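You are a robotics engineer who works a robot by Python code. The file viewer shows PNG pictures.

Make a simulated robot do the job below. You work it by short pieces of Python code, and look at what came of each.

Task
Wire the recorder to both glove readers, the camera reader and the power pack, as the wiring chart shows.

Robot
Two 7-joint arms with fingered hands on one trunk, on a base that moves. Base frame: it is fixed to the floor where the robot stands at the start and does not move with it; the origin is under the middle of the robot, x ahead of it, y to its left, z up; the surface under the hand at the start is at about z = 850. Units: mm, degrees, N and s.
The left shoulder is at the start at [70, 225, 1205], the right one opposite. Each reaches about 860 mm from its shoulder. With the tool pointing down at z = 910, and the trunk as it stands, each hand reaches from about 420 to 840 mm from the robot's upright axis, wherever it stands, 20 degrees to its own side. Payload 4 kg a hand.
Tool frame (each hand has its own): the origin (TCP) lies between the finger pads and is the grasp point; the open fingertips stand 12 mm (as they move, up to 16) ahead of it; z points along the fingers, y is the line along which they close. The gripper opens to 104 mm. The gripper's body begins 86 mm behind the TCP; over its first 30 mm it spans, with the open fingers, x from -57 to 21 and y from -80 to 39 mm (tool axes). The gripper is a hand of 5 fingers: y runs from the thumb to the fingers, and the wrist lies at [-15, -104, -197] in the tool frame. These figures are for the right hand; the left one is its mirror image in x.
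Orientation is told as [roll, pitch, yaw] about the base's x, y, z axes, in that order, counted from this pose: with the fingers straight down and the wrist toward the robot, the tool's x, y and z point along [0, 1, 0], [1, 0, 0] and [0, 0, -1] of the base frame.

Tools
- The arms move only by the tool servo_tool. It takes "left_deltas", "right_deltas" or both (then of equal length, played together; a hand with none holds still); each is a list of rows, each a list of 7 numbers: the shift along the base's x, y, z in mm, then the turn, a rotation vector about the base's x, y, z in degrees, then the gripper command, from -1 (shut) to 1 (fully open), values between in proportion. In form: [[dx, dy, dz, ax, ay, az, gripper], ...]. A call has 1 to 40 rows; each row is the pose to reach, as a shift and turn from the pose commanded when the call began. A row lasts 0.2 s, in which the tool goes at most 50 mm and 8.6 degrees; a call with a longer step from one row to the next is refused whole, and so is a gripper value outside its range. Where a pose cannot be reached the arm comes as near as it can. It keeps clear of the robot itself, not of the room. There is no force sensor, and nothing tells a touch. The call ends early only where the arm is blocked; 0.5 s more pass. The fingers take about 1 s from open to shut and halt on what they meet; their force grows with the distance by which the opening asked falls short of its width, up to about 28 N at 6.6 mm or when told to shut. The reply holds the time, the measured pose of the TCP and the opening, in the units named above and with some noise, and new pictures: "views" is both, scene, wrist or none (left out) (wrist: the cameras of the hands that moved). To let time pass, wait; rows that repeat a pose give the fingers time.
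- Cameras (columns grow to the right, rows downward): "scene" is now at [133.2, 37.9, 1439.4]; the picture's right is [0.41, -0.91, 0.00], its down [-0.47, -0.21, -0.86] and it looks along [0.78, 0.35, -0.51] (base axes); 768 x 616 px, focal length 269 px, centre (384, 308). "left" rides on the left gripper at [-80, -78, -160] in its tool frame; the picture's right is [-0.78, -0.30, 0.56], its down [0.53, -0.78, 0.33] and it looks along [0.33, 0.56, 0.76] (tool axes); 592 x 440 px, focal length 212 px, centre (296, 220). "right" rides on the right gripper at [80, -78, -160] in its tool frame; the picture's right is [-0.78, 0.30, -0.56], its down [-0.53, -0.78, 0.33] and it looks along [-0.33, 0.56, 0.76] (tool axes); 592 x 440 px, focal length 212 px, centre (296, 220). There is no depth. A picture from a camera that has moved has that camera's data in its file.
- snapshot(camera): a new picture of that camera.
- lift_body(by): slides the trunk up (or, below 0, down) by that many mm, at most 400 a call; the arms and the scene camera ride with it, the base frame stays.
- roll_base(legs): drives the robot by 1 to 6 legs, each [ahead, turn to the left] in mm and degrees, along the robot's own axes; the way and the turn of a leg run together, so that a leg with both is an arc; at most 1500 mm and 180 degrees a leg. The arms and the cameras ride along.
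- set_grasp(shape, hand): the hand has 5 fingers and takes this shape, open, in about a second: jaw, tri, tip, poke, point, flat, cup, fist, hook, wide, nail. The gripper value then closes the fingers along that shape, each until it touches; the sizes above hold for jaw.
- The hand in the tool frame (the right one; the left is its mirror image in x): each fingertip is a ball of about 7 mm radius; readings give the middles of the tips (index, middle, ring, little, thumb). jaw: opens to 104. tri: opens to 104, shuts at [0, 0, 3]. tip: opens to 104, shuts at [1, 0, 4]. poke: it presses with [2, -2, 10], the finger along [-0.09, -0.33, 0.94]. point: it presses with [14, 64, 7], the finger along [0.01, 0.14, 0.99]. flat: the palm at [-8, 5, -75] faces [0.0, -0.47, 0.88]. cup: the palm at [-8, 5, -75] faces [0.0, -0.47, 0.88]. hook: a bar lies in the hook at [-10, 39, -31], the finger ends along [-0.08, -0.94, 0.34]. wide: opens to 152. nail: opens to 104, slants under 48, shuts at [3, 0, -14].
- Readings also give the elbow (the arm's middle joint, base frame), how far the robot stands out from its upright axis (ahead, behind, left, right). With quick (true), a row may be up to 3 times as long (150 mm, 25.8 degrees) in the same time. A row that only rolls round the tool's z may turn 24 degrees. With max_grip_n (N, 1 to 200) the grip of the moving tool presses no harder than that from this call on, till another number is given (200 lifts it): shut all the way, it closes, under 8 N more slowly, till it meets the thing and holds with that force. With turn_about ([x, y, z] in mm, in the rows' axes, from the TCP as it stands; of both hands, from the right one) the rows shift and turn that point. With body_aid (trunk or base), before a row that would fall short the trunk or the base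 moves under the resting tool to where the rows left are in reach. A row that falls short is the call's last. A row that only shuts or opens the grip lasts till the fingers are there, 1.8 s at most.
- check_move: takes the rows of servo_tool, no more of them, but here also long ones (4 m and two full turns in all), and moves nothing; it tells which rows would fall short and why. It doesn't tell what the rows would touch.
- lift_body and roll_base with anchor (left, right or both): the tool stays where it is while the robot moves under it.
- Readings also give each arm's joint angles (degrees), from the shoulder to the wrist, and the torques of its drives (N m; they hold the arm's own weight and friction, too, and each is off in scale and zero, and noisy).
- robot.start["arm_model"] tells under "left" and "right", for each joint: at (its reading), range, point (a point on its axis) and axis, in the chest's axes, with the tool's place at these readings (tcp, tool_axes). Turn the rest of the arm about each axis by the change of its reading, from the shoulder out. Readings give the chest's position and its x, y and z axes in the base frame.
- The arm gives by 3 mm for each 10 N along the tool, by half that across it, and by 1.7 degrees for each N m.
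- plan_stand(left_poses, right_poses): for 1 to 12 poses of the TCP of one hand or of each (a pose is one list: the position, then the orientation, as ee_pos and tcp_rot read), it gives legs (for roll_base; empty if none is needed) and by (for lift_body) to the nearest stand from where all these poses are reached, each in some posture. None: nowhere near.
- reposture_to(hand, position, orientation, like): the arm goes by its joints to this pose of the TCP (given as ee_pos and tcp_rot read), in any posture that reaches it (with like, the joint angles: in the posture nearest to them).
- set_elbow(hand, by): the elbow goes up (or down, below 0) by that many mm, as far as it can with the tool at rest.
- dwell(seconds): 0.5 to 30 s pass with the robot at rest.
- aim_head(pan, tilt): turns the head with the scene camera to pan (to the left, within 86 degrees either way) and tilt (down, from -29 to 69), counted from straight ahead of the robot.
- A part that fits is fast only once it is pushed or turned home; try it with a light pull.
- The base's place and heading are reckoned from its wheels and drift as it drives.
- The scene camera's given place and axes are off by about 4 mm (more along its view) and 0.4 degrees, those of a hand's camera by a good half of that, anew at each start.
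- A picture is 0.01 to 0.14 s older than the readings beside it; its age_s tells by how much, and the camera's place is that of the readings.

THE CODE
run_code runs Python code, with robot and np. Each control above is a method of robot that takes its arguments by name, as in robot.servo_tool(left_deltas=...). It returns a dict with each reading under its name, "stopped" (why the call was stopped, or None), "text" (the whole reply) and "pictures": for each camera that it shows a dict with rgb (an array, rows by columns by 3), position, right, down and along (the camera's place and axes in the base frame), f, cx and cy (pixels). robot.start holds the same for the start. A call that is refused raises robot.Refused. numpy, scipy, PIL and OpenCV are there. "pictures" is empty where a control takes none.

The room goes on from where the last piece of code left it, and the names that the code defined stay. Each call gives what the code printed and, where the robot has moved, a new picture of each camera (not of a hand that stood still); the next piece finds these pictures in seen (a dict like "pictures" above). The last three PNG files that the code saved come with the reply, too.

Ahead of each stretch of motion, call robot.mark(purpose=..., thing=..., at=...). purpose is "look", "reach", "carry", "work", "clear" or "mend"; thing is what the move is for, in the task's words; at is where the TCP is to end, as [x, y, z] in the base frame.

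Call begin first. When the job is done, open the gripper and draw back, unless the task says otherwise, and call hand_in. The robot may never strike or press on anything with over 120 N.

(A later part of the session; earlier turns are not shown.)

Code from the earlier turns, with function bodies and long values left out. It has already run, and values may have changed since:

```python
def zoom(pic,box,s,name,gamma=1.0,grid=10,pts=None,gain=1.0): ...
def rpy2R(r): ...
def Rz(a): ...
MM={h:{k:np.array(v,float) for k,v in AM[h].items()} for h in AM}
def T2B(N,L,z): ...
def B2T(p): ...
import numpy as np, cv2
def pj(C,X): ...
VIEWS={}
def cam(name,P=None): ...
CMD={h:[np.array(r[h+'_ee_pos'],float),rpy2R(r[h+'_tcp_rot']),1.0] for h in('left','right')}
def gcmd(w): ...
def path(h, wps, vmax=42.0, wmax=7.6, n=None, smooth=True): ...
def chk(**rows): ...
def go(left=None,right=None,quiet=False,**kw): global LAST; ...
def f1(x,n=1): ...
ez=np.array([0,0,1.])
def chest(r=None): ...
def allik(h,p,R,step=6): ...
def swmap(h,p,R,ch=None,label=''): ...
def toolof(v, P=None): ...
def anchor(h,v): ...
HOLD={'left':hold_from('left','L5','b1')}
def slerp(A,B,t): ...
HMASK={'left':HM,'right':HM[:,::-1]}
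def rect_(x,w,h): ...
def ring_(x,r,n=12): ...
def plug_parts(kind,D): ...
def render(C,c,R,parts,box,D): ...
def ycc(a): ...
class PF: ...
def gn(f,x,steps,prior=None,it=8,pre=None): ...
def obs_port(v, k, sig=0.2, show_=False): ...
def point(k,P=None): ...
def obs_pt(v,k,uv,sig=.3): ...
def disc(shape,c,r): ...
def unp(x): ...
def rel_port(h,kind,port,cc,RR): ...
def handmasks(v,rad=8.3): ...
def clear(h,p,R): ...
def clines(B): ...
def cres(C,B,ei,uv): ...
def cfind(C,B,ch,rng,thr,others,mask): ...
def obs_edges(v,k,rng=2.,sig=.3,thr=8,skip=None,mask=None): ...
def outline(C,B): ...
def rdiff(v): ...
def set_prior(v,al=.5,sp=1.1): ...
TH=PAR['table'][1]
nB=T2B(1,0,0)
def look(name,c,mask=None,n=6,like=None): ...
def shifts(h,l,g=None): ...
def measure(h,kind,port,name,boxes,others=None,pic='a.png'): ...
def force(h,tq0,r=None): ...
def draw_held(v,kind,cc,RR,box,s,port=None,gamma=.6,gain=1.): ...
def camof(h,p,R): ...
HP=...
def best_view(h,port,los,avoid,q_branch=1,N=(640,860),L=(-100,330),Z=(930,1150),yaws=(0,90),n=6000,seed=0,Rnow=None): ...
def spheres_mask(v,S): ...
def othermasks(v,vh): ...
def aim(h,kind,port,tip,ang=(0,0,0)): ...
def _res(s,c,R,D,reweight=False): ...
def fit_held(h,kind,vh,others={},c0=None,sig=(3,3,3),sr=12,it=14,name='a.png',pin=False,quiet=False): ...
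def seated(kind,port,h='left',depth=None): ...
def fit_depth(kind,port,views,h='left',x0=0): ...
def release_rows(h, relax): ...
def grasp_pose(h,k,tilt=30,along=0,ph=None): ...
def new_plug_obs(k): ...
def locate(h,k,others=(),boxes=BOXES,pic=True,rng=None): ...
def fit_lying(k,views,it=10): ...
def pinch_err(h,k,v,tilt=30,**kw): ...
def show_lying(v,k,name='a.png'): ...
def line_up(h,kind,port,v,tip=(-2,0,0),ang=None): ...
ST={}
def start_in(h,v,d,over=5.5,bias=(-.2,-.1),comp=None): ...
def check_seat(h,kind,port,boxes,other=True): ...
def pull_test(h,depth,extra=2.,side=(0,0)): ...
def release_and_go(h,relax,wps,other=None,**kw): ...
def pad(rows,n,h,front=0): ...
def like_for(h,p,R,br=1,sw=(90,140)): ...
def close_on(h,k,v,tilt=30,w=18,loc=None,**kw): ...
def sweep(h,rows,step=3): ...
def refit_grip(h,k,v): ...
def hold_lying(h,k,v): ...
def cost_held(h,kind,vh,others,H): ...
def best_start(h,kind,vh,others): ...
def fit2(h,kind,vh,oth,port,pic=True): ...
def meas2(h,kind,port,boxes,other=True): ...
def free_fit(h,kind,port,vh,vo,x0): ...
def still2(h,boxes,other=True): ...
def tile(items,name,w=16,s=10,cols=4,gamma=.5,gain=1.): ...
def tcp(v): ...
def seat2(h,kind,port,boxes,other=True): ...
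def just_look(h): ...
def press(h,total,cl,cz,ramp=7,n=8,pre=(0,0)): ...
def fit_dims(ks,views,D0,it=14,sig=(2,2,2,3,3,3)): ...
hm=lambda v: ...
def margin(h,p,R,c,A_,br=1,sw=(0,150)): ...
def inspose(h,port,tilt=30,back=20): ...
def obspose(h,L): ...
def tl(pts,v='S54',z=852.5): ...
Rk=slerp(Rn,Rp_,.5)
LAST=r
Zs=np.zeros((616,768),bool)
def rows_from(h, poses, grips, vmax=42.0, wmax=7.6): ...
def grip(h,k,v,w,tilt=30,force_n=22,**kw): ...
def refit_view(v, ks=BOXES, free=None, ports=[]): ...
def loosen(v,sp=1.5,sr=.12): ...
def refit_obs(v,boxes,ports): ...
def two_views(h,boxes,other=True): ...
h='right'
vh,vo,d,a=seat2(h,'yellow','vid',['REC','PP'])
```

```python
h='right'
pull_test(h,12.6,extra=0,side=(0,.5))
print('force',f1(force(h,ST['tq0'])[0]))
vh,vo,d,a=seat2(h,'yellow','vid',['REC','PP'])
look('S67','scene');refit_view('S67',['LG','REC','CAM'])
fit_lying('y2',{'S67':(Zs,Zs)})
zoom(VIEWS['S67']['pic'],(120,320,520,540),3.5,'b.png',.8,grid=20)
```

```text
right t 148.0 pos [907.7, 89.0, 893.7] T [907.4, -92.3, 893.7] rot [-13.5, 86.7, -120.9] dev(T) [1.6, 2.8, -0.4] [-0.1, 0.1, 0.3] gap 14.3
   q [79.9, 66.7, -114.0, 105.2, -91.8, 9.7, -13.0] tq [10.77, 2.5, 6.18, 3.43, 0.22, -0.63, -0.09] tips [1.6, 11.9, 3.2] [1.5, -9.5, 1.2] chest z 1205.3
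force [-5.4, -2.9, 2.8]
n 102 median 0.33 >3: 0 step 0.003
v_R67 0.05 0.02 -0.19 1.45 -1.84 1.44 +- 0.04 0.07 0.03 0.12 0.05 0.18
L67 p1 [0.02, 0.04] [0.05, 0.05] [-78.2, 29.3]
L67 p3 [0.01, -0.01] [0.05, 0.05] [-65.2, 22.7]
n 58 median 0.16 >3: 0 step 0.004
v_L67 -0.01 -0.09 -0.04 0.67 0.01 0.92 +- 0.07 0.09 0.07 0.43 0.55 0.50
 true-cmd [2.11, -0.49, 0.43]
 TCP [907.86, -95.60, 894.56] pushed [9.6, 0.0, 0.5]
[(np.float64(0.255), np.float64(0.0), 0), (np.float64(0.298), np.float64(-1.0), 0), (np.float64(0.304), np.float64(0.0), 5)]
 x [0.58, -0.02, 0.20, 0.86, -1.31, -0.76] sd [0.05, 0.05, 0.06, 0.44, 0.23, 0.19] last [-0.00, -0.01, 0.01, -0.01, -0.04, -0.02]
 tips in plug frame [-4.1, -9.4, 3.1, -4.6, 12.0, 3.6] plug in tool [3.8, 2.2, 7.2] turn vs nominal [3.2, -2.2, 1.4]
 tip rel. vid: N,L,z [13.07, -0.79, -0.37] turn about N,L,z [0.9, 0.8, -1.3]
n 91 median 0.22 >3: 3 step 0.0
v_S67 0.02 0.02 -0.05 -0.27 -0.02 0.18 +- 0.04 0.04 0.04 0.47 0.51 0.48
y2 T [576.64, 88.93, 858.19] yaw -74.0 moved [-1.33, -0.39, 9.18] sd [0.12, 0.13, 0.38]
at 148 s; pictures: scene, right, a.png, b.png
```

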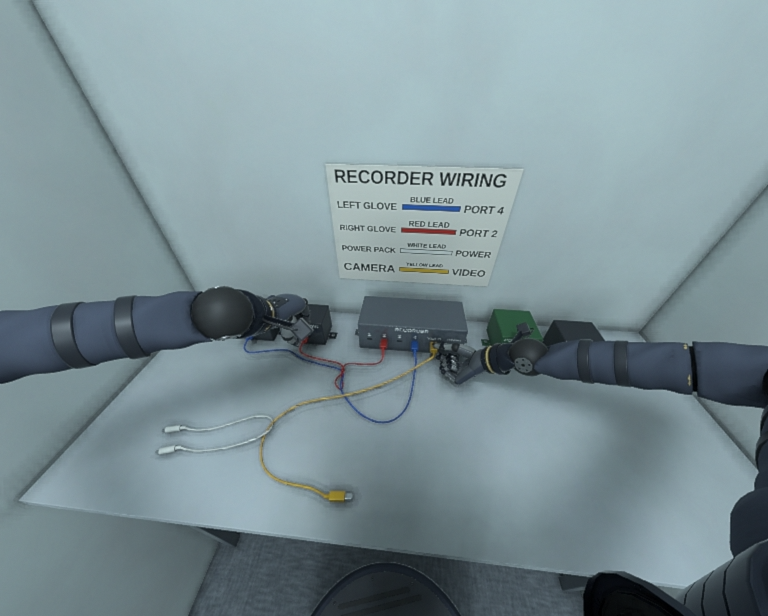

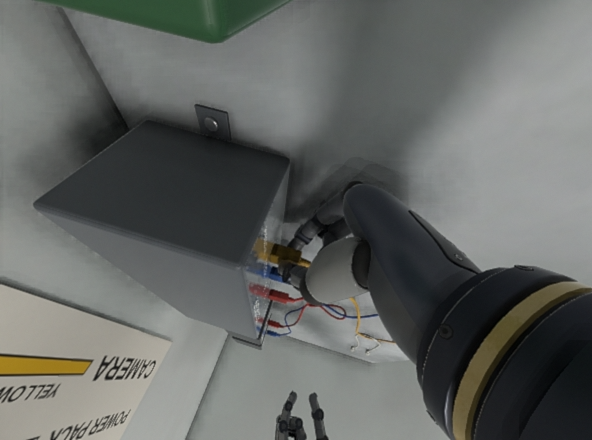

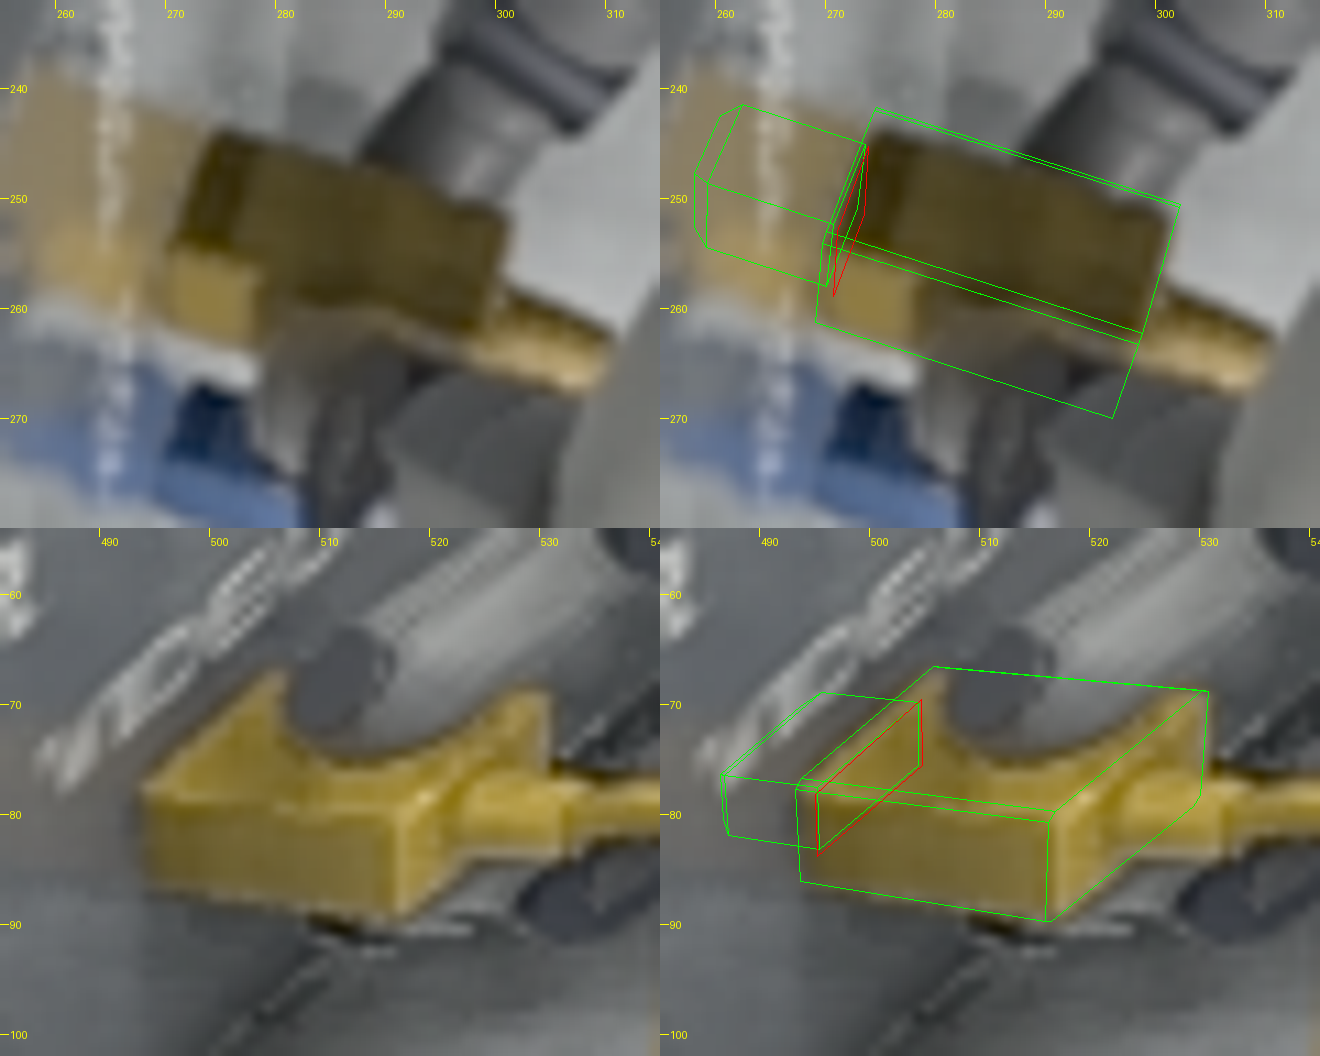

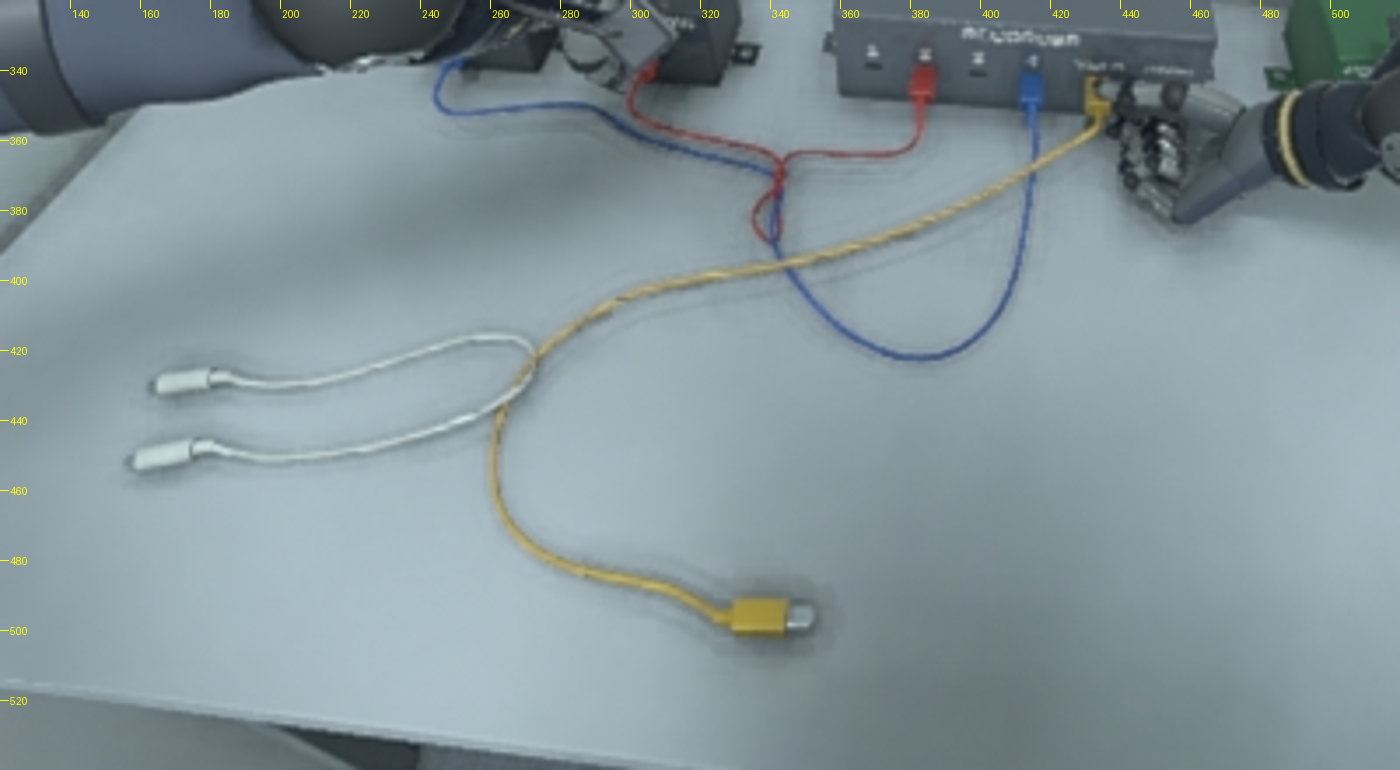

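```python
ch,A=chest()
def view_search(h,ports,los,N,L,Z,n=8000,seed=0,yaws=(-70,30),top=6,minmargin=14):
    rg=np.random.default_rng(seed);out=[];hm_=cv2.dilate(HMASK[h].astype(np.uint8),np.ones((51,51)))>0
    K=HP*([1,1,1] if h=='right' else [-1,1,1]);S=ch+A@MM[h]['point'][1]
    for i in range(n):
        p=T2B(rg.uniform(*N),rg.uniform(*L),rg.uniform(*Z));e=[rg.uniform(-30,25),rg.uniform(-30,20),rg.uniform(*yaws)+TH];R=rpy2R(e)
        if np.linalg.norm(p+R@K[8]-S)>600: continue
        C=camof(h,p,R);sc=[];uvs=[]
        for k in ports:
            X=point(k)-10*nB;uv,z=pj(C,np.array([X,X+los]));u,v=uv[0]
            if z[0]<50 or not(55<u<537 and 50<v<390) or hm_[int(v),int(u)] or (C[1]-X)@nB>-130: break
            sc.append(np.linalg.norm(uv[1]-uv[0]));uvs.append(uv[0])
        else:
            WT=(K@R.T+p)@Rz(TH)
            if WT[:,2].min()<975 or WT[:,0].max()>980: continue
            out.append((min(sc),p,e,uvs,sc))
    out.sort(key=lambda o:-o[0]);res=[]
    for o in out[:200]:
        s=[x for x in allik(h,A.T@(o[1]-ch),A.T@rpy2R(o[2]),12) if x[1][5]>0 and x[0]>=60]
        if s and max(x[2] for x in s)>minmargin:
            res.append(o);print(f1(o[4],2),'T',f1(B2T(o[1]),0),'rpy',f1(o[2],0),'uv',[f1(u,0) for u in o[3]],'margin',round(max(x[2] for x in s)),'cam',f1(B2T(camof(h,o[1],rpy2R(o[2]))[1]),0))
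            if len(res)>=top: break
    return res
los=T2B(0,.9,-.44)
C=cam('L67');u=pj(C,np.array([point('vid'),point('vid')+los]))[0];print('vid view px/mm',np.linalg.norm(u[1]-u[0]))
C=cam('S67');u=pj(C,np.array([point('CAM'),point('CAM')+los]))[0];print('scene px/mm',np.linalg.norm(u[1]-u[0]))
r1=view_search('left',['CAM'],los,(650,880),(-260,60),(980,1100))
print();r2=view_search('left',['CAM','PP'],los,(650,880),(-200,100),(980,1100))
pg,Rg=grasp_pose('right','y2',30,along=-4.5);swmap('right',pg,Rg)
```

```text
vid view px/mm 1.140467194599652
scene px/mm 0.46198616238672935
[1.10] T [733, -84, 1067] rpy [-9, 17, 19] uv ['[527, 58]'] margin 20 cam [717, -143, 1254]
[1.09] T [797, -96, 1053] rpy [-11, 19, 17] uv ['[531, 91]'] margin 16 cam [786, -145, 1243]
[1.08] T [730, -119, 1018] rpy [-16, 19, 26] uv ['[529, 92]'] margin 18 cam [725, -154, 1211]
[1.02] T [727, -100, 1066] rpy [-10, 18, 20] uv ['[511, 69]'] margin 18 cam [714, -154, 1255]
[1.00] T [744, -115, 1043] rpy [-11, 18, 13] uv ['[485, 60]'] margin 16 cam [727, -165, 1233]
[0.99] T [774, -88, 1096] rpy [-7, 7, 17] uv ['[534, 106]'] margin 18 cam [725, -153, 1275]

[0.97, 0.81] T [821, -45, 996] rpy [-15, 3, 3] uv ['[526, 77]', '[437, 134]'] margin 31 cam [749, -72, 1177]
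[0.95, 0.78] T [768, -13, 1007] rpy [-13, -2, 7] uv ['[535, 65]', '[446, 118]'] margin 31 cam [682, -48, 1180]
[0.97, 0.77] T [781, -63, 1006] rpy [-15, -2, 12] uv ['[535, 102]', '[437, 148]'] margin 29 cam [699, -98, 1181]
[0.93, 0.77] T [836, -100, 1003] rpy [-10, 1, -2] uv ['[491, 86]', '[408, 153]'] margin 20 cam [752, -133, 1177]
[0.87, 0.76] T [863, -50, 1050] rpy [3, -18, -12] uv ['[537, 75]', '[466, 155]'] margin 28 cam [716, -84, 1176]
[0.85, 0.76] T [858, -51, 1006] rpy [-15, -4, -1] uv ['[520, 105]', '[442, 161]'] margin 30 cam [763, -66, 1177]
 | q6+ [[66, 132]] best 15@90 q[73, -8, -104, 73, -60, 98, 102] | q6- [[66, 132]] best 15@90 q[73, -8, -104, 73, 120, -98, -78]
at 148 s; pictures: none, as the robot has not moved
```

```python
ROPEN=[23]
def release_rows(h,relax):
    p0,R,_=CMD[h];d=T2B(*relax);out=-R[:,2].copy();out[2]=0;out/=np.linalg.norm(out);g=gcmd(ROPEN[0])
    rows=[np.r_[d,0,0,0,-1],np.r_[d,0,0,0,g],np.r_[d+1.*ez+7*out,0,0,0,g],np.r_[d+1.5*ez+17*out,0,0,0,g],np.r_[d+8*ez+28*out,0,0,0,g]]
    return np.array(rows)
def padrows(r,n,front=0,g=None):
    r=np.array(r);z=np.r_[0,0,0,0,0,0,r[0,6] if g is None else g]
    r=np.vstack([z[None]]*front+[r]);return np.vstack([r]+[r[-1:]]*(n-len(r)))
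h='right';Rn=CMD[h][1]
wps=[(T2B(860,-135,935),slerp(Rn,Rg,.1),None),(T2B(730,-40,965),slerp(Rn,Rg,.55),None),(pg+55*ez,slerp(Rn,Rg,.97),gcmd(23)),(pg+22*ez,Rg,gcmd(23))]
rows=release_and_go(h,(2,-.3,0),wps);print(len(rows));sweep(h,rows,2)
Rl=CMD['left'][1];Rpk=Rz(15)@Rk
rl=padrows(path('left',[(T2B(790,400,1020),slerp(Rl,Rpk,.6),None)],n=12),len(rows),4)
r=robot.check_move(right_deltas=rows.tolist(),left_deltas=rl.tolist());print(r['text'])
if 'every row is in reach' in r['text']:
    robot.mark(purpose='reach',thing='yellow lead, second plug',at=pg.tolist())
    go(right=rows,left=rl);print(B2T(np.array(LAST['right_elbow'])),B2T(np.array(LAST['left_elbow'])))
    v=just_look(h);fit_lying('y2',{v:handmasks(v)});pinch_err(h,'y2',v,30,along=-4.5);show_lying(v,'y2')
```

```text
23
[908, -95, 894] wrist [803, -256, 1009] cam [903, -271, 980] low 7
[904, -102, 895] wrist [799, -262, 1010] cam [899, -277, 981] low 8
[894, -120, 902] wrist [789, -280, 1017] cam [889, -295, 988] low 15
[872, -133, 926] wrist [765, -276, 1061] cam [861, -300, 1027] low 42
[833, -125, 946] wrist [730, -227, 1116] cam [816, -271, 1074] low 69
[798, -100, 957] wrist [710, -158, 1154] cam [782, -221, 1109] low 90
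[762, -67, 963] wrist [698, -81, 1177] cam [753, -160, 1135] low 99
[721, -33, 965] wrist [690, -4, 1184] cam [728, -96, 1149] low 102
[668, 12, 960] wrist [676, 78, 1173] cam [695, -22, 1150] low 100
[613, 62, 947] wrist [661, 158, 1142] cam [663, 53, 1135] low 90
[576, 95, 920] wrist [666, 211, 1089] cam [654, 107, 1099] low 67
[576, 95, 884] wrist [679, 215, 1041] cam [662, 113, 1058] low 31
every row is in reach
left fingertips at the last pose, as now bent (base frame): [[708.0, 558.0, 1014.0], [679.0, 575.0, 1058.0], [666.0, 588.0, 1060.0], [657.0, 599.0, 1060.0], [679.0, 538.0, 1021.0]]
right fingertips at the last pose, as now bent (base frame): [[533.0, 204.0, 883.0], [538.0, 246.0, 931.0], [535.0, 264.0, 929.0], [533.0, 276.0, 926.0], [554.0, 210.0, 882.0]]
left t 153.7 pos [694.1, 549.5, 1020.8] T [789.1, 401.4, 1020.8] rot [-26.5, 9.8, 34.9] dev(T) [-0.9, 1.4, 0.8] [0.1, -0.1, 0.3] gap 23.1
   q [98.7, 65.4, -101.3, 97.6, -88.5, 50.0, -129.2] tq [16.83, -0.63, 7.97, -0.64, -0.18, -0.45, 0.04] tips [0.3, 18.3, 4.1] [0.5, -18.4, 2.9] chest z 1205.2
right t 153.7 pos [544.2, 208.7, 883.0] T [574.7, 97.0, 883.0] rot [29.7, -3.0, -164.1] dev(T) [-1.2, 1.8, -0.6] [0.3, 0.0, -0.2] gap 21.6
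   q [73.4, -6.6, -100.2, 75.2, -60.8, 100.6, 105.0] tq [14.48, -3.08, 6.15, 2.13, 1.0, 0.51, -0.1] tips [-0.4, 18.1, 4.3] [0.7, -19.4, 2.9] chest z 1205.2
[ 716.2  -82.2 1112.2] [ 376.9  532.  1226.5]
y2 T [575.33, 89.31, 858.19] yaw -73.1 moved [-1.36, 0.11, 0.85] sd [0.06, 0.05, 0.22]
 pinch error along, across, up [-0.28, -0.17, 21.73] turn [-0.1, 0.2, -1.2]
at 154 s; pictures: scene, right, left, a.png
```

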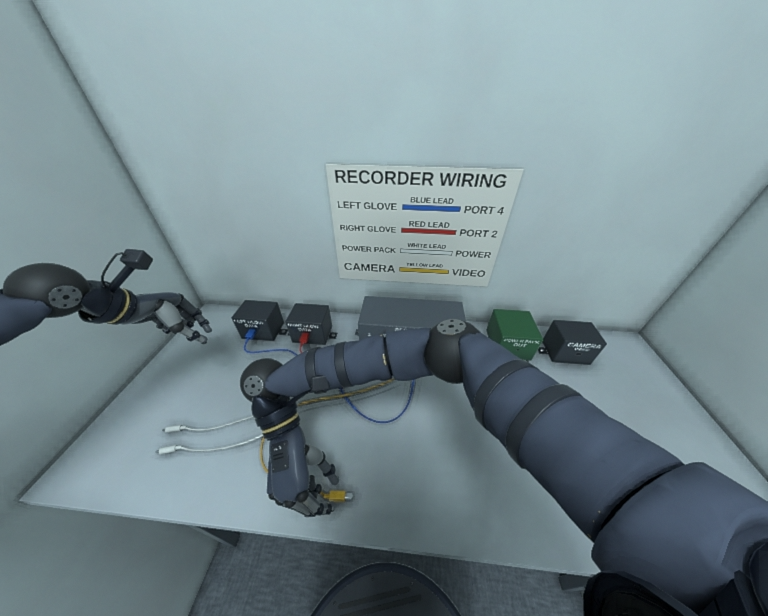

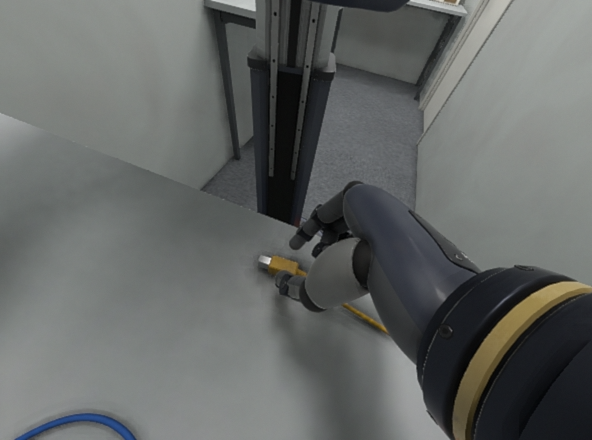

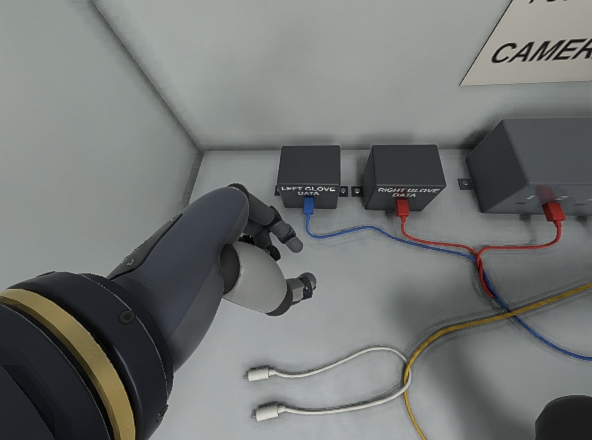

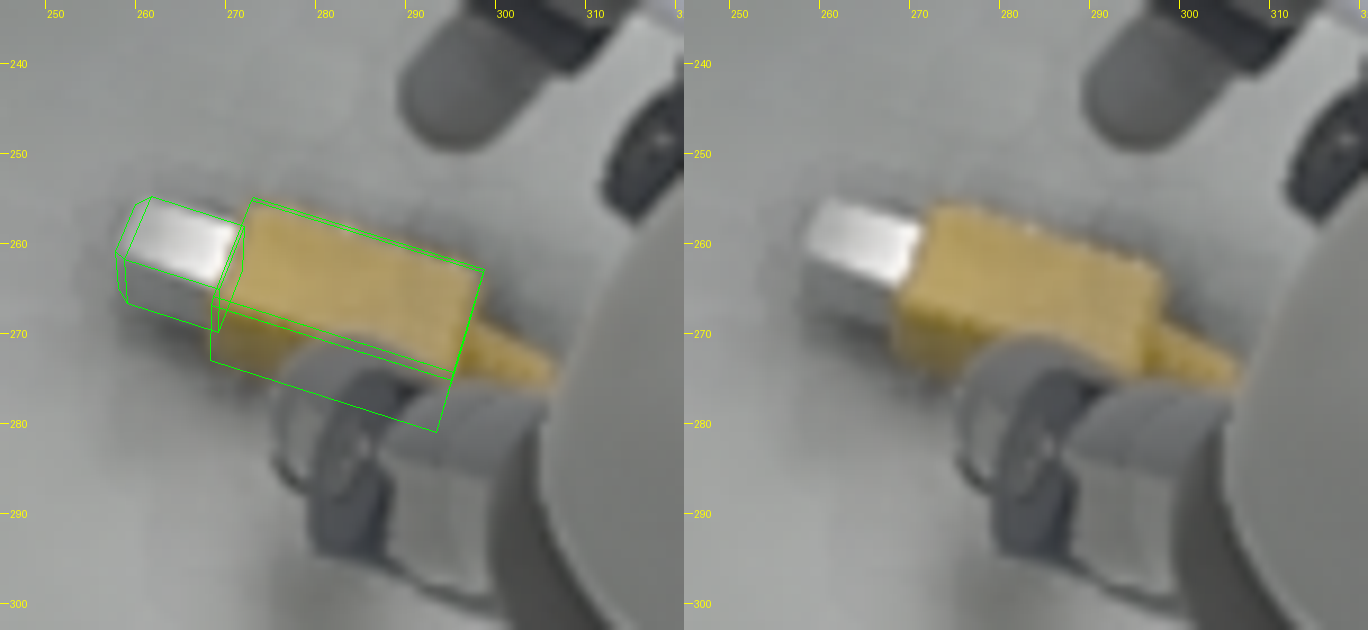

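```python
h='right'
def down_and_grip(h,k,v,w,dz=-1.,tilt=30,force_n=22,**kw):
    anchor(h,v);pg,Rg=grasp_pose(h,k,tilt,**kw)
    rows=path(h,[(pg+dz*ez,Rg,gcmd(w))],vmax=9);r2=rows[-1].copy();r2[6]=-1
    go(**{h:np.vstack([rows,r2])},max_grip_n=force_n)
    v=just_look(h);fit_lying(k,{v:handmasks(v)});pinch_err(h,k,v,tilt,**kw);show_lying(v,k);hold_lying(h,k,v);print(' hold',f1(HOLD[h][0]));return v
v=down_and_grip(h,'y2',v,21,along=-4.5)
anchor(h,v)
pi,Ri=aim(h,'yellow','CAM',(-8,0,2.5),(.5,1.5,0))
p0,R0_,_=CMD[h]
wps=[(p0+30*ez,R0_,-1),(T2B(605,-60,915),slerp(R0_,Ri,.35),None),(T2B(690,-300,920),slerp(R0_,Ri,.75),None),(T2B(820,-440,915),slerp(R0_,Ri,.97),None),(pi-10*nB+4*ez,Ri,None),(pi,Ri,None)]
rows=path(h,wps);print(len(rows));sweep(h,rows,2);clear(h,pi,Ri)
po,Ro=T2B(830,-85,1005),rpy2R([-11,1,0])
rl=path('left',[(T2B(810,150,1030),slerp(CMD['left'][1],Ro,.6),None),(po,Ro,None)],n=len(rows)-7);rl=padrows(rl,len(rows),7);print(len(rl))
swmap(h,pi,Ri,label='CAM');swmap('left',po,Ro)
r=chk(right=rows,left=rl)
```

```text
anchor shift [-1.55, 0.62, -0.27] [0.22, 0.13, -0.34]
right t 156.2 pos [544.3, 209.2, 862.4] T [574.9, 97.4, 862.4] rot [29.7, -2.9, -163.0] dev(T) [0.4, 1.9, 1.8] [0.3, -0.1, 0.1] gap 6.1
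   q [69.4, -7.3, -98.7, 72.8, -65.6, 102.4, 103.7] tq [13.39, -2.54, 5.45, 2.56, 0.8, 0.22, -0.12] tips [1.1, 9.1, 3.4] [2.4, -13.7, 3.0] chest z 1206.3
y2 T [577.13, 88.95, 858.19] yaw -72.0 moved [1.84, 0.00, 1.15] sd [0.06, 0.05, 0.21]
 pinch error along, across, up [-1.68, -0.87, 0.78] turn [0.1, 0.2, -1.2]
 hold [4.8, -1.4, 7.6]
anchor shift [0.65, 1.19, 1.78] [0.22, -0.11, -0.08]
21
[575, 97, 875] wrist [676, 218, 1033] cam [661, 115, 1049] low 22
[581, 63, 906] wrist [657, 174, 1084] cam [649, 70, 1089] low 52
[591, 6, 912] wrist [625, 94, 1114] cam [633, -10, 1102] low 54
[604, -54, 915] wrist [597, 1, 1131] cam [623, -98, 1104] low 54
[622, -125, 917] wrist [579, -110, 1136] cam [623, -198, 1098] low 54
[646, -204, 919] wrist [574, -232, 1128] cam [635, -306, 1085] low 54
[679, -280, 920] wrist [586, -350, 1110] cam [661, -408, 1066] low 50
[723, -350, 920] wrist [619, -458, 1085] cam [706, -499, 1043] low 42
[778, -411, 917] wrist [670, -549, 1057] cam [765, -577, 1020] low 34
[848, -452, 908] wrist [742, -609, 1027] cam [841, -626, 996] low 21
[886, -461, 894] wrist [780, -620, 1010] cam [880, -636, 980] low 7
 knuckles over table [6.8, 7.2, 12.7, 21.6, 9.6, 12.9, 13.1, 23.7, 27.1] camera [879.6, -635.8, 979.9]
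21
CAM | q6+ [[6, 144]] best 57@126 q[42, 89, -83, 65, -10, 58, -111] | q6- [[6, 114]] best 42@78 q[-18, 65, 19, 65, 120, -73, 92]
 | q6+ [[30, 156]] best 23@90 q[89, 0, -91, 89, -120, 65, -108] | q6- [[18, 156]] best 23@90 q[89, 0, -91, 89, 60, -65, 72]
right hand would fall short: row 9, 10, 11, 12, 13, 14, 15, 16, 17, 18, 19, 20, 21 (row 9: joint 4 at its end (1 is at the shoulder); short by 33.0 mm and 6.0 degrees; another posture of the arm reaches the last pose; with body_aid the robot looks for a place from which the rows are in reach)
left fingertips at the last pose, as now bent (base frame): [[846.0, 81.0, 1001.0], [826.0, 99.0, 1049.0], [822.0, 117.0, 1056.0], [821.0, 130.0, 1060.0], [810.0, 81.0, 1003.0]]
right fingertips at the last pose, as now bent (base frame): [[961.0, -273.0, 884.0], [934.0, -323.0, 899.0], [916.0, -325.0, 904.0], [904.0, -326.0, 906.0], [962.0, -273.0, 907.0]]
at 156 s; pictures: scene, right, a.png
```

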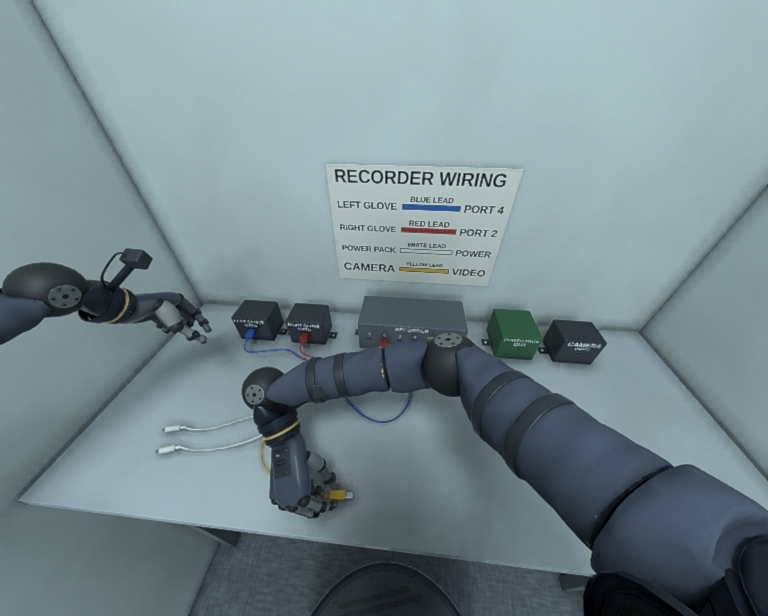

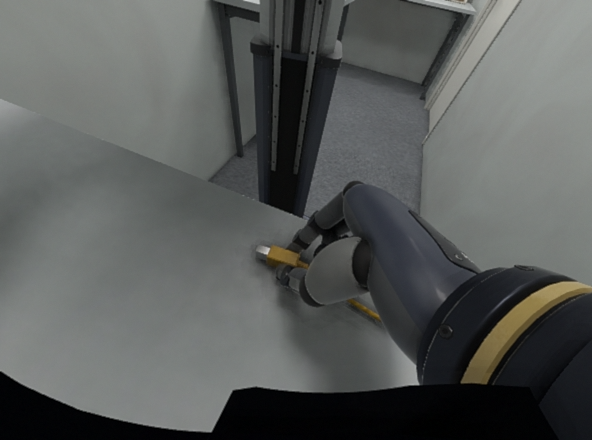

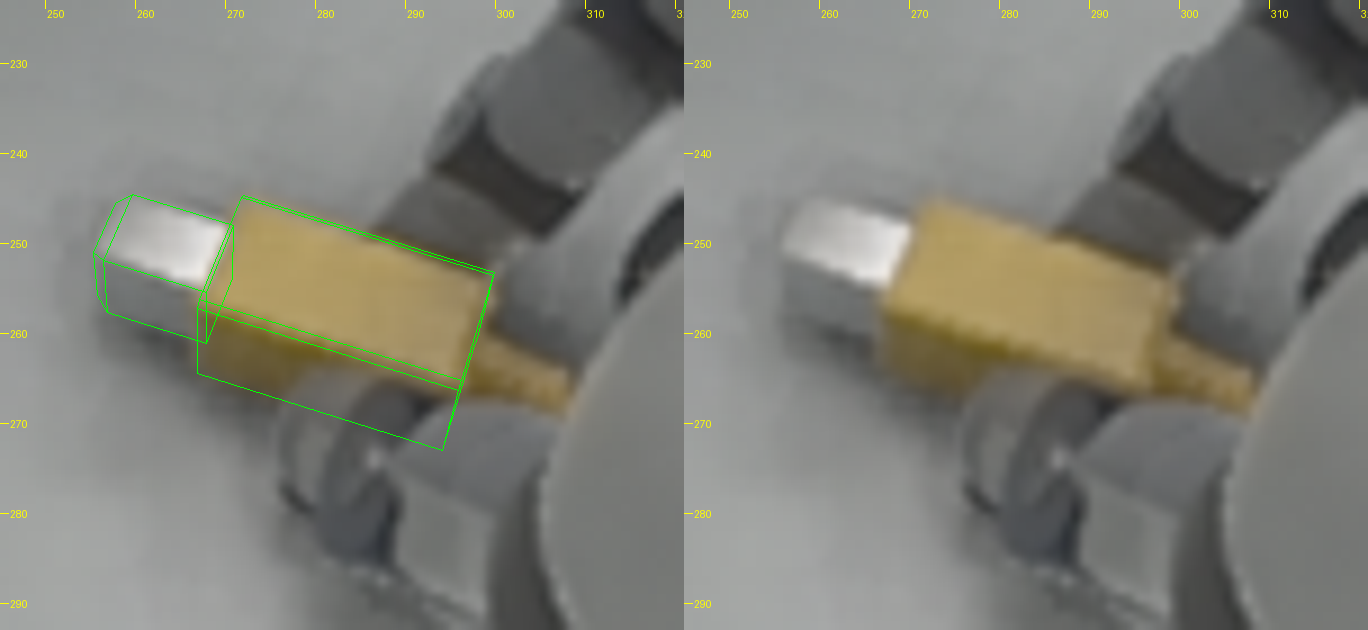

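```python
h='right'
wps=[(p0+30*ez,R0_,-1),(T2B(660,-40,920),slerp(R0_,Ri,.35),None),(T2B(770,-260,925),slerp(R0_,Ri,.75),None),(T2B(835,-435,915),slerp(R0_,Ri,.97),None),(pi-10*nB+4*ez,Ri,None),(pi,Ri,None)]
rows=path(h,wps);print(len(rows));sweep(h,rows,2)
rl=path('left',[(T2B(810,150,1030),slerp(CMD['left'][1],Ro,.6),None),(po,Ro,None)],n=len(rows)-6);rl=padrows(rl,len(rows),6);print(len(rl))
print([round(B2T(CMD['left'][0]+w[:3])[1]) for w in rl[::2]])
r=robot.check_move(right_deltas=rows.tolist(),left_deltas=rl.tolist());print(r['text'][:300])
if 'every row is in reach' in r['text'] and len(rl)==len(rows):
    robot.mark(purpose='carry',thing='yellow plug to the camera reader',at=pi.tolist())
    go(right=rows,left=rl);print(B2T(np.array(LAST['right_elbow'])),B2T(np.array(LAST['left_elbow'])))
    OBOX=['PP','CAM','REC'];OBSP=['PP']
    vh,d,a=meas2(h,'yellow','CAM',['CAM','PP','REC'])
```

```text
21
[575, 97, 875] wrist [676, 218, 1033] cam [661, 115, 1049] low 22
[593, 69, 909] wrist [670, 181, 1086] cam [662, 76, 1091] low 55
[623, 21, 916] wrist [660, 110, 1117] cam [667, 6, 1106] low 59
[655, -31, 920] wrist [651, 27, 1135] cam [675, -72, 1109] low 59
[688, -91, 922] wrist [648, -71, 1141] cam [690, -161, 1104] low 59
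[722, -158, 924] wrist [653, -181, 1135] cam [712, -257, 1092] low 59
[757, -231, 925] wrist [666, -297, 1118] cam [740, -356, 1073] low 56
[785, -306, 924] wrist [682, -409, 1094] cam [768, -453, 1051] low 48
[806, -384, 921] wrist [699, -517, 1064] cam [793, -547, 1027] low 38
[851, -449, 909] wrist [745, -604, 1029] cam [844, -622, 998] low 22
[886, -461, 894] wrist [780, -620, 1010] cam [880, -636, 980] low 7
21
[400, 400, 400, 389, 325, 250, 176, 101, 26, -48, -85]
every row is in reach
left fingertips at the last pose, as now bent (base frame): [[846.0, 81.0, 1001.0], [826.0, 99.0, 1049.0], [822.0, 117.0, 1056.0], [821.0, 130.0, 1060.0], [810.0, 81.0, 1003.0]]
right fingertips at the last pose, as now bent (base frame): [[961.0, -273.0, 884.0], [934.0, -323.0
left t 161.1 pos [828.9, 80.9, 1006.7] T [828.5, -84.6, 1006.7] rot [-11.0, 1.1, 0.2] dev(T) [-1.5, 0.4, 1.7] [0.0, 0.1, 0.2] gap 23.1
   q [98.9, -1.1, -100.7, 89.1, -112.7, 56.5, -102.4] tq [20.51, 1.92, 7.59, -1.05, -0.54, -0.26, 0.1] tips [0.3, 18.3, 4.1] [0.5, -18.4, 2.9] chest z 1205.3
right t 161.1 pos [959.2, -277.9, 892.8] T [885.3, -462.1, 892.8] rot [-18.8, 86.5, -127.5] dev(T) [-0.3, -1.6, -1.5] [0.0, -0.1, -0.4] gap 6.1
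   q [102.2, 88.5, -145.3, 65.2, -6.3, 57.0, -113.1] tq [6.49, -3.09, 5.59, -0.85, 0.72, 0.33, 0.04] tips [1.0, 8.6, 5.4] [2.4, -13.7, 3.0] chest z 1205.3
[ 539.8 -538.2 1192.8] [ 630.7  268.6 1254.2]
n 160 median 0.19 >3: 3 step 0.009
v_R70 0.12 -0.07 -0.02 -1.10 -2.67 0.70 +- 0.03 0.09 0.05 0.29 0.27 0.23
L70 PP [-0.00, 0.11] [0.10, 0.11] [-61.3, 26.8]
n 176 median 0.09 >3: 0 step 0.001
v_L70 -0.04 -0.01 0.05 -0.18 0.56 0.30 +- 0.06 0.10 0.06 0.59 0.45 0.57
 true-cmd [-1.63, -3.15, -1.20]
 start [(np.float64(0.245), -4.5, 0, 0), (np.float64(0.25), 0, 0, 0), (np.float64(0.253), -4.5, -8, 0)]
 x [0.25, -0.06, -1.12, 1.51, -3.02, 2.10] sd [0.05, 0.05, 0.07, 0.49, 0.28, 0.20] last [0.00, 0.00, -0.00, -0.04, 0.00, 0.02]
 tips in plug frame [-4.3, -10.0, 2.1, -4.7, 12.5, 3.2] plug in tool [4.5, -1.4, 8.7] turn vs nominal [4.3, -3.2, -1.3]
 cost 0.212
 tip rel. CAM: N,L,z [-9.43, -3.81, 0.20] turn about N,L,z [2.0, 3.8, -3.8]
at 161 s; pictures: scene, right, left, a.png
```

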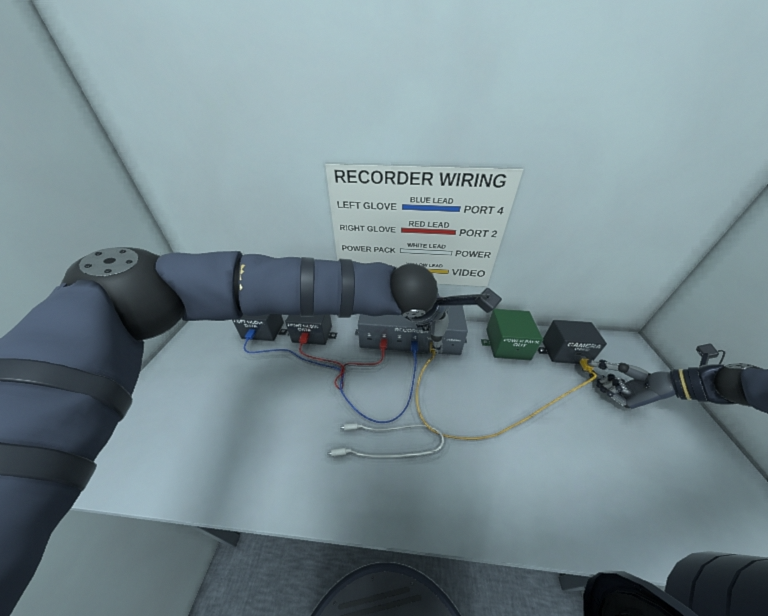

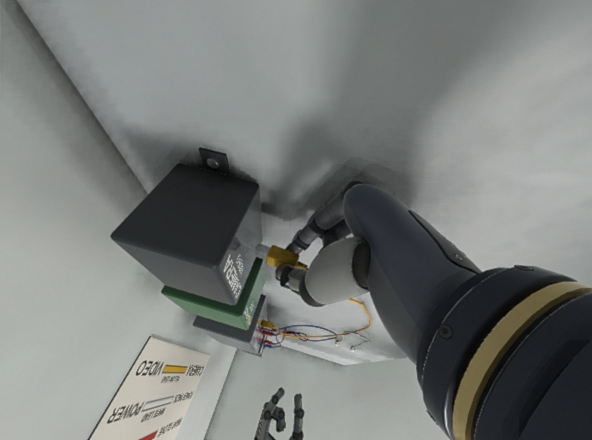

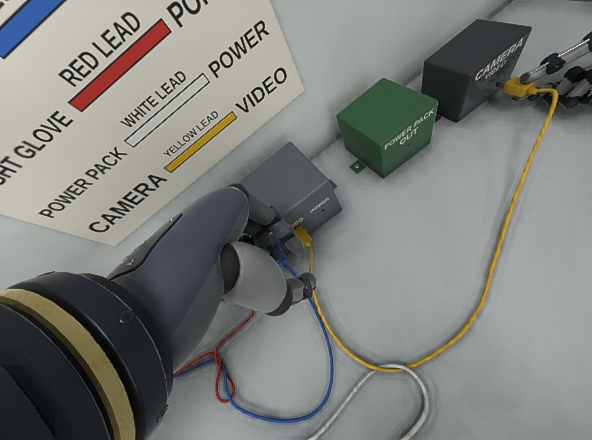

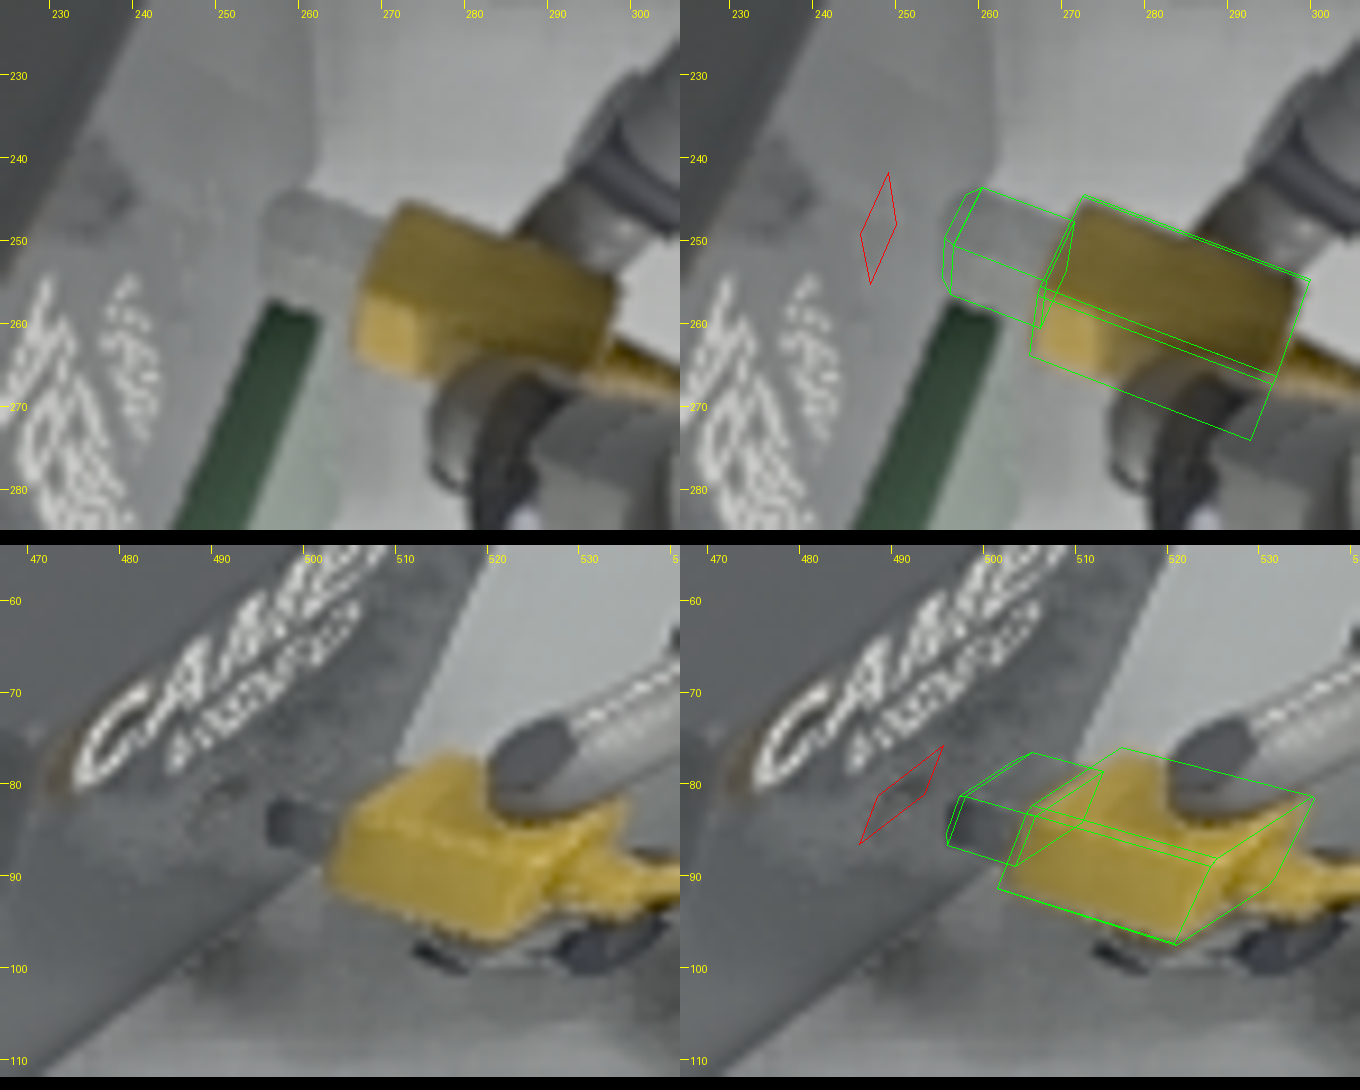

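```python
h='right'
line_up(h,'yellow','CAM',vh,(-1.6,0,0),(.5,1.5,-.8))
vh,d,a=meas2(h,'yellow','CAM',['CAM','PP','REC'])
```

```text
anchor shift [-1.63, -3.15, -1.20] [0.11, -0.13, -0.69]
 knuckles over table [4.5, 4.0, 8.7, 16.9, 6.5, 9.0, 11.1, 18.9, 24.4] camera [889.3, -635.0, 981.2]
right t 162.4 pos [966.2, -272.2, 891.1] T [893.3, -457.9, 891.1] rot [28.7, 86.2, -77.1] dev(T) [1.3, 3.7, -0.5] [-0.0, -0.3, 0.3] gap 6.1
   q [98.3, 85.7, -143.6, 62.5, -2.8, 58.3, -118.5] tq [7.08, -2.19, 5.19, -1.31, 0.89, 0.37, -0.06] tips [1.0, 8.6, 5.4] [2.4, -13.7, 3.0] chest z 1204.4
n 158 median 0.17 >3: 0 step 0.015
v_R71 0.03 -0.10 -0.06 -2.03 -2.04 1.00 +- 0.03 0.08 0.05 0.26 0.26 0.21
L71 PP [0.03, 0.03] [0.09, 0.11] [-60.6, 24.7]
n 167 median 0.1 >3: 3 step 0.001
v_L71 -0.07 -0.02 0.03 -0.01 0.95 -0.04 +- 0.06 0.10 0.06 0.59 0.45 0.57
 true-cmd [-0.37, 0.20, -0.53]
 start [(np.float64(0.204), 0, 0, 0), (np.float64(0.234), 4.5, 0, 0), (np.float64(0.25), -4.5, 0, 0)]
 x [0.03, 0.06, 0.18, -0.80, -0.60, 0.85] sd [0.04, 0.04, 0.07, 0.48, 0.28, 0.19] last [0.00, 0.01, 0.01, -0.00, -0.01, 0.01]
 tips in plug frame [-4.5, -10.0, 1.8, -4.5, 12.4, 3.2] plug in tool [4.6, -1.4, 8.5] turn vs nominal [3.5, -3.9, -0.4]
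 cost 0.202
 tip rel. CAM: N,L,z [-1.95, -0.21, 0.14] turn about N,L,z [-0.2, 0.3, -1.3]
at 162 s; pictures: scene, right, a.png
```

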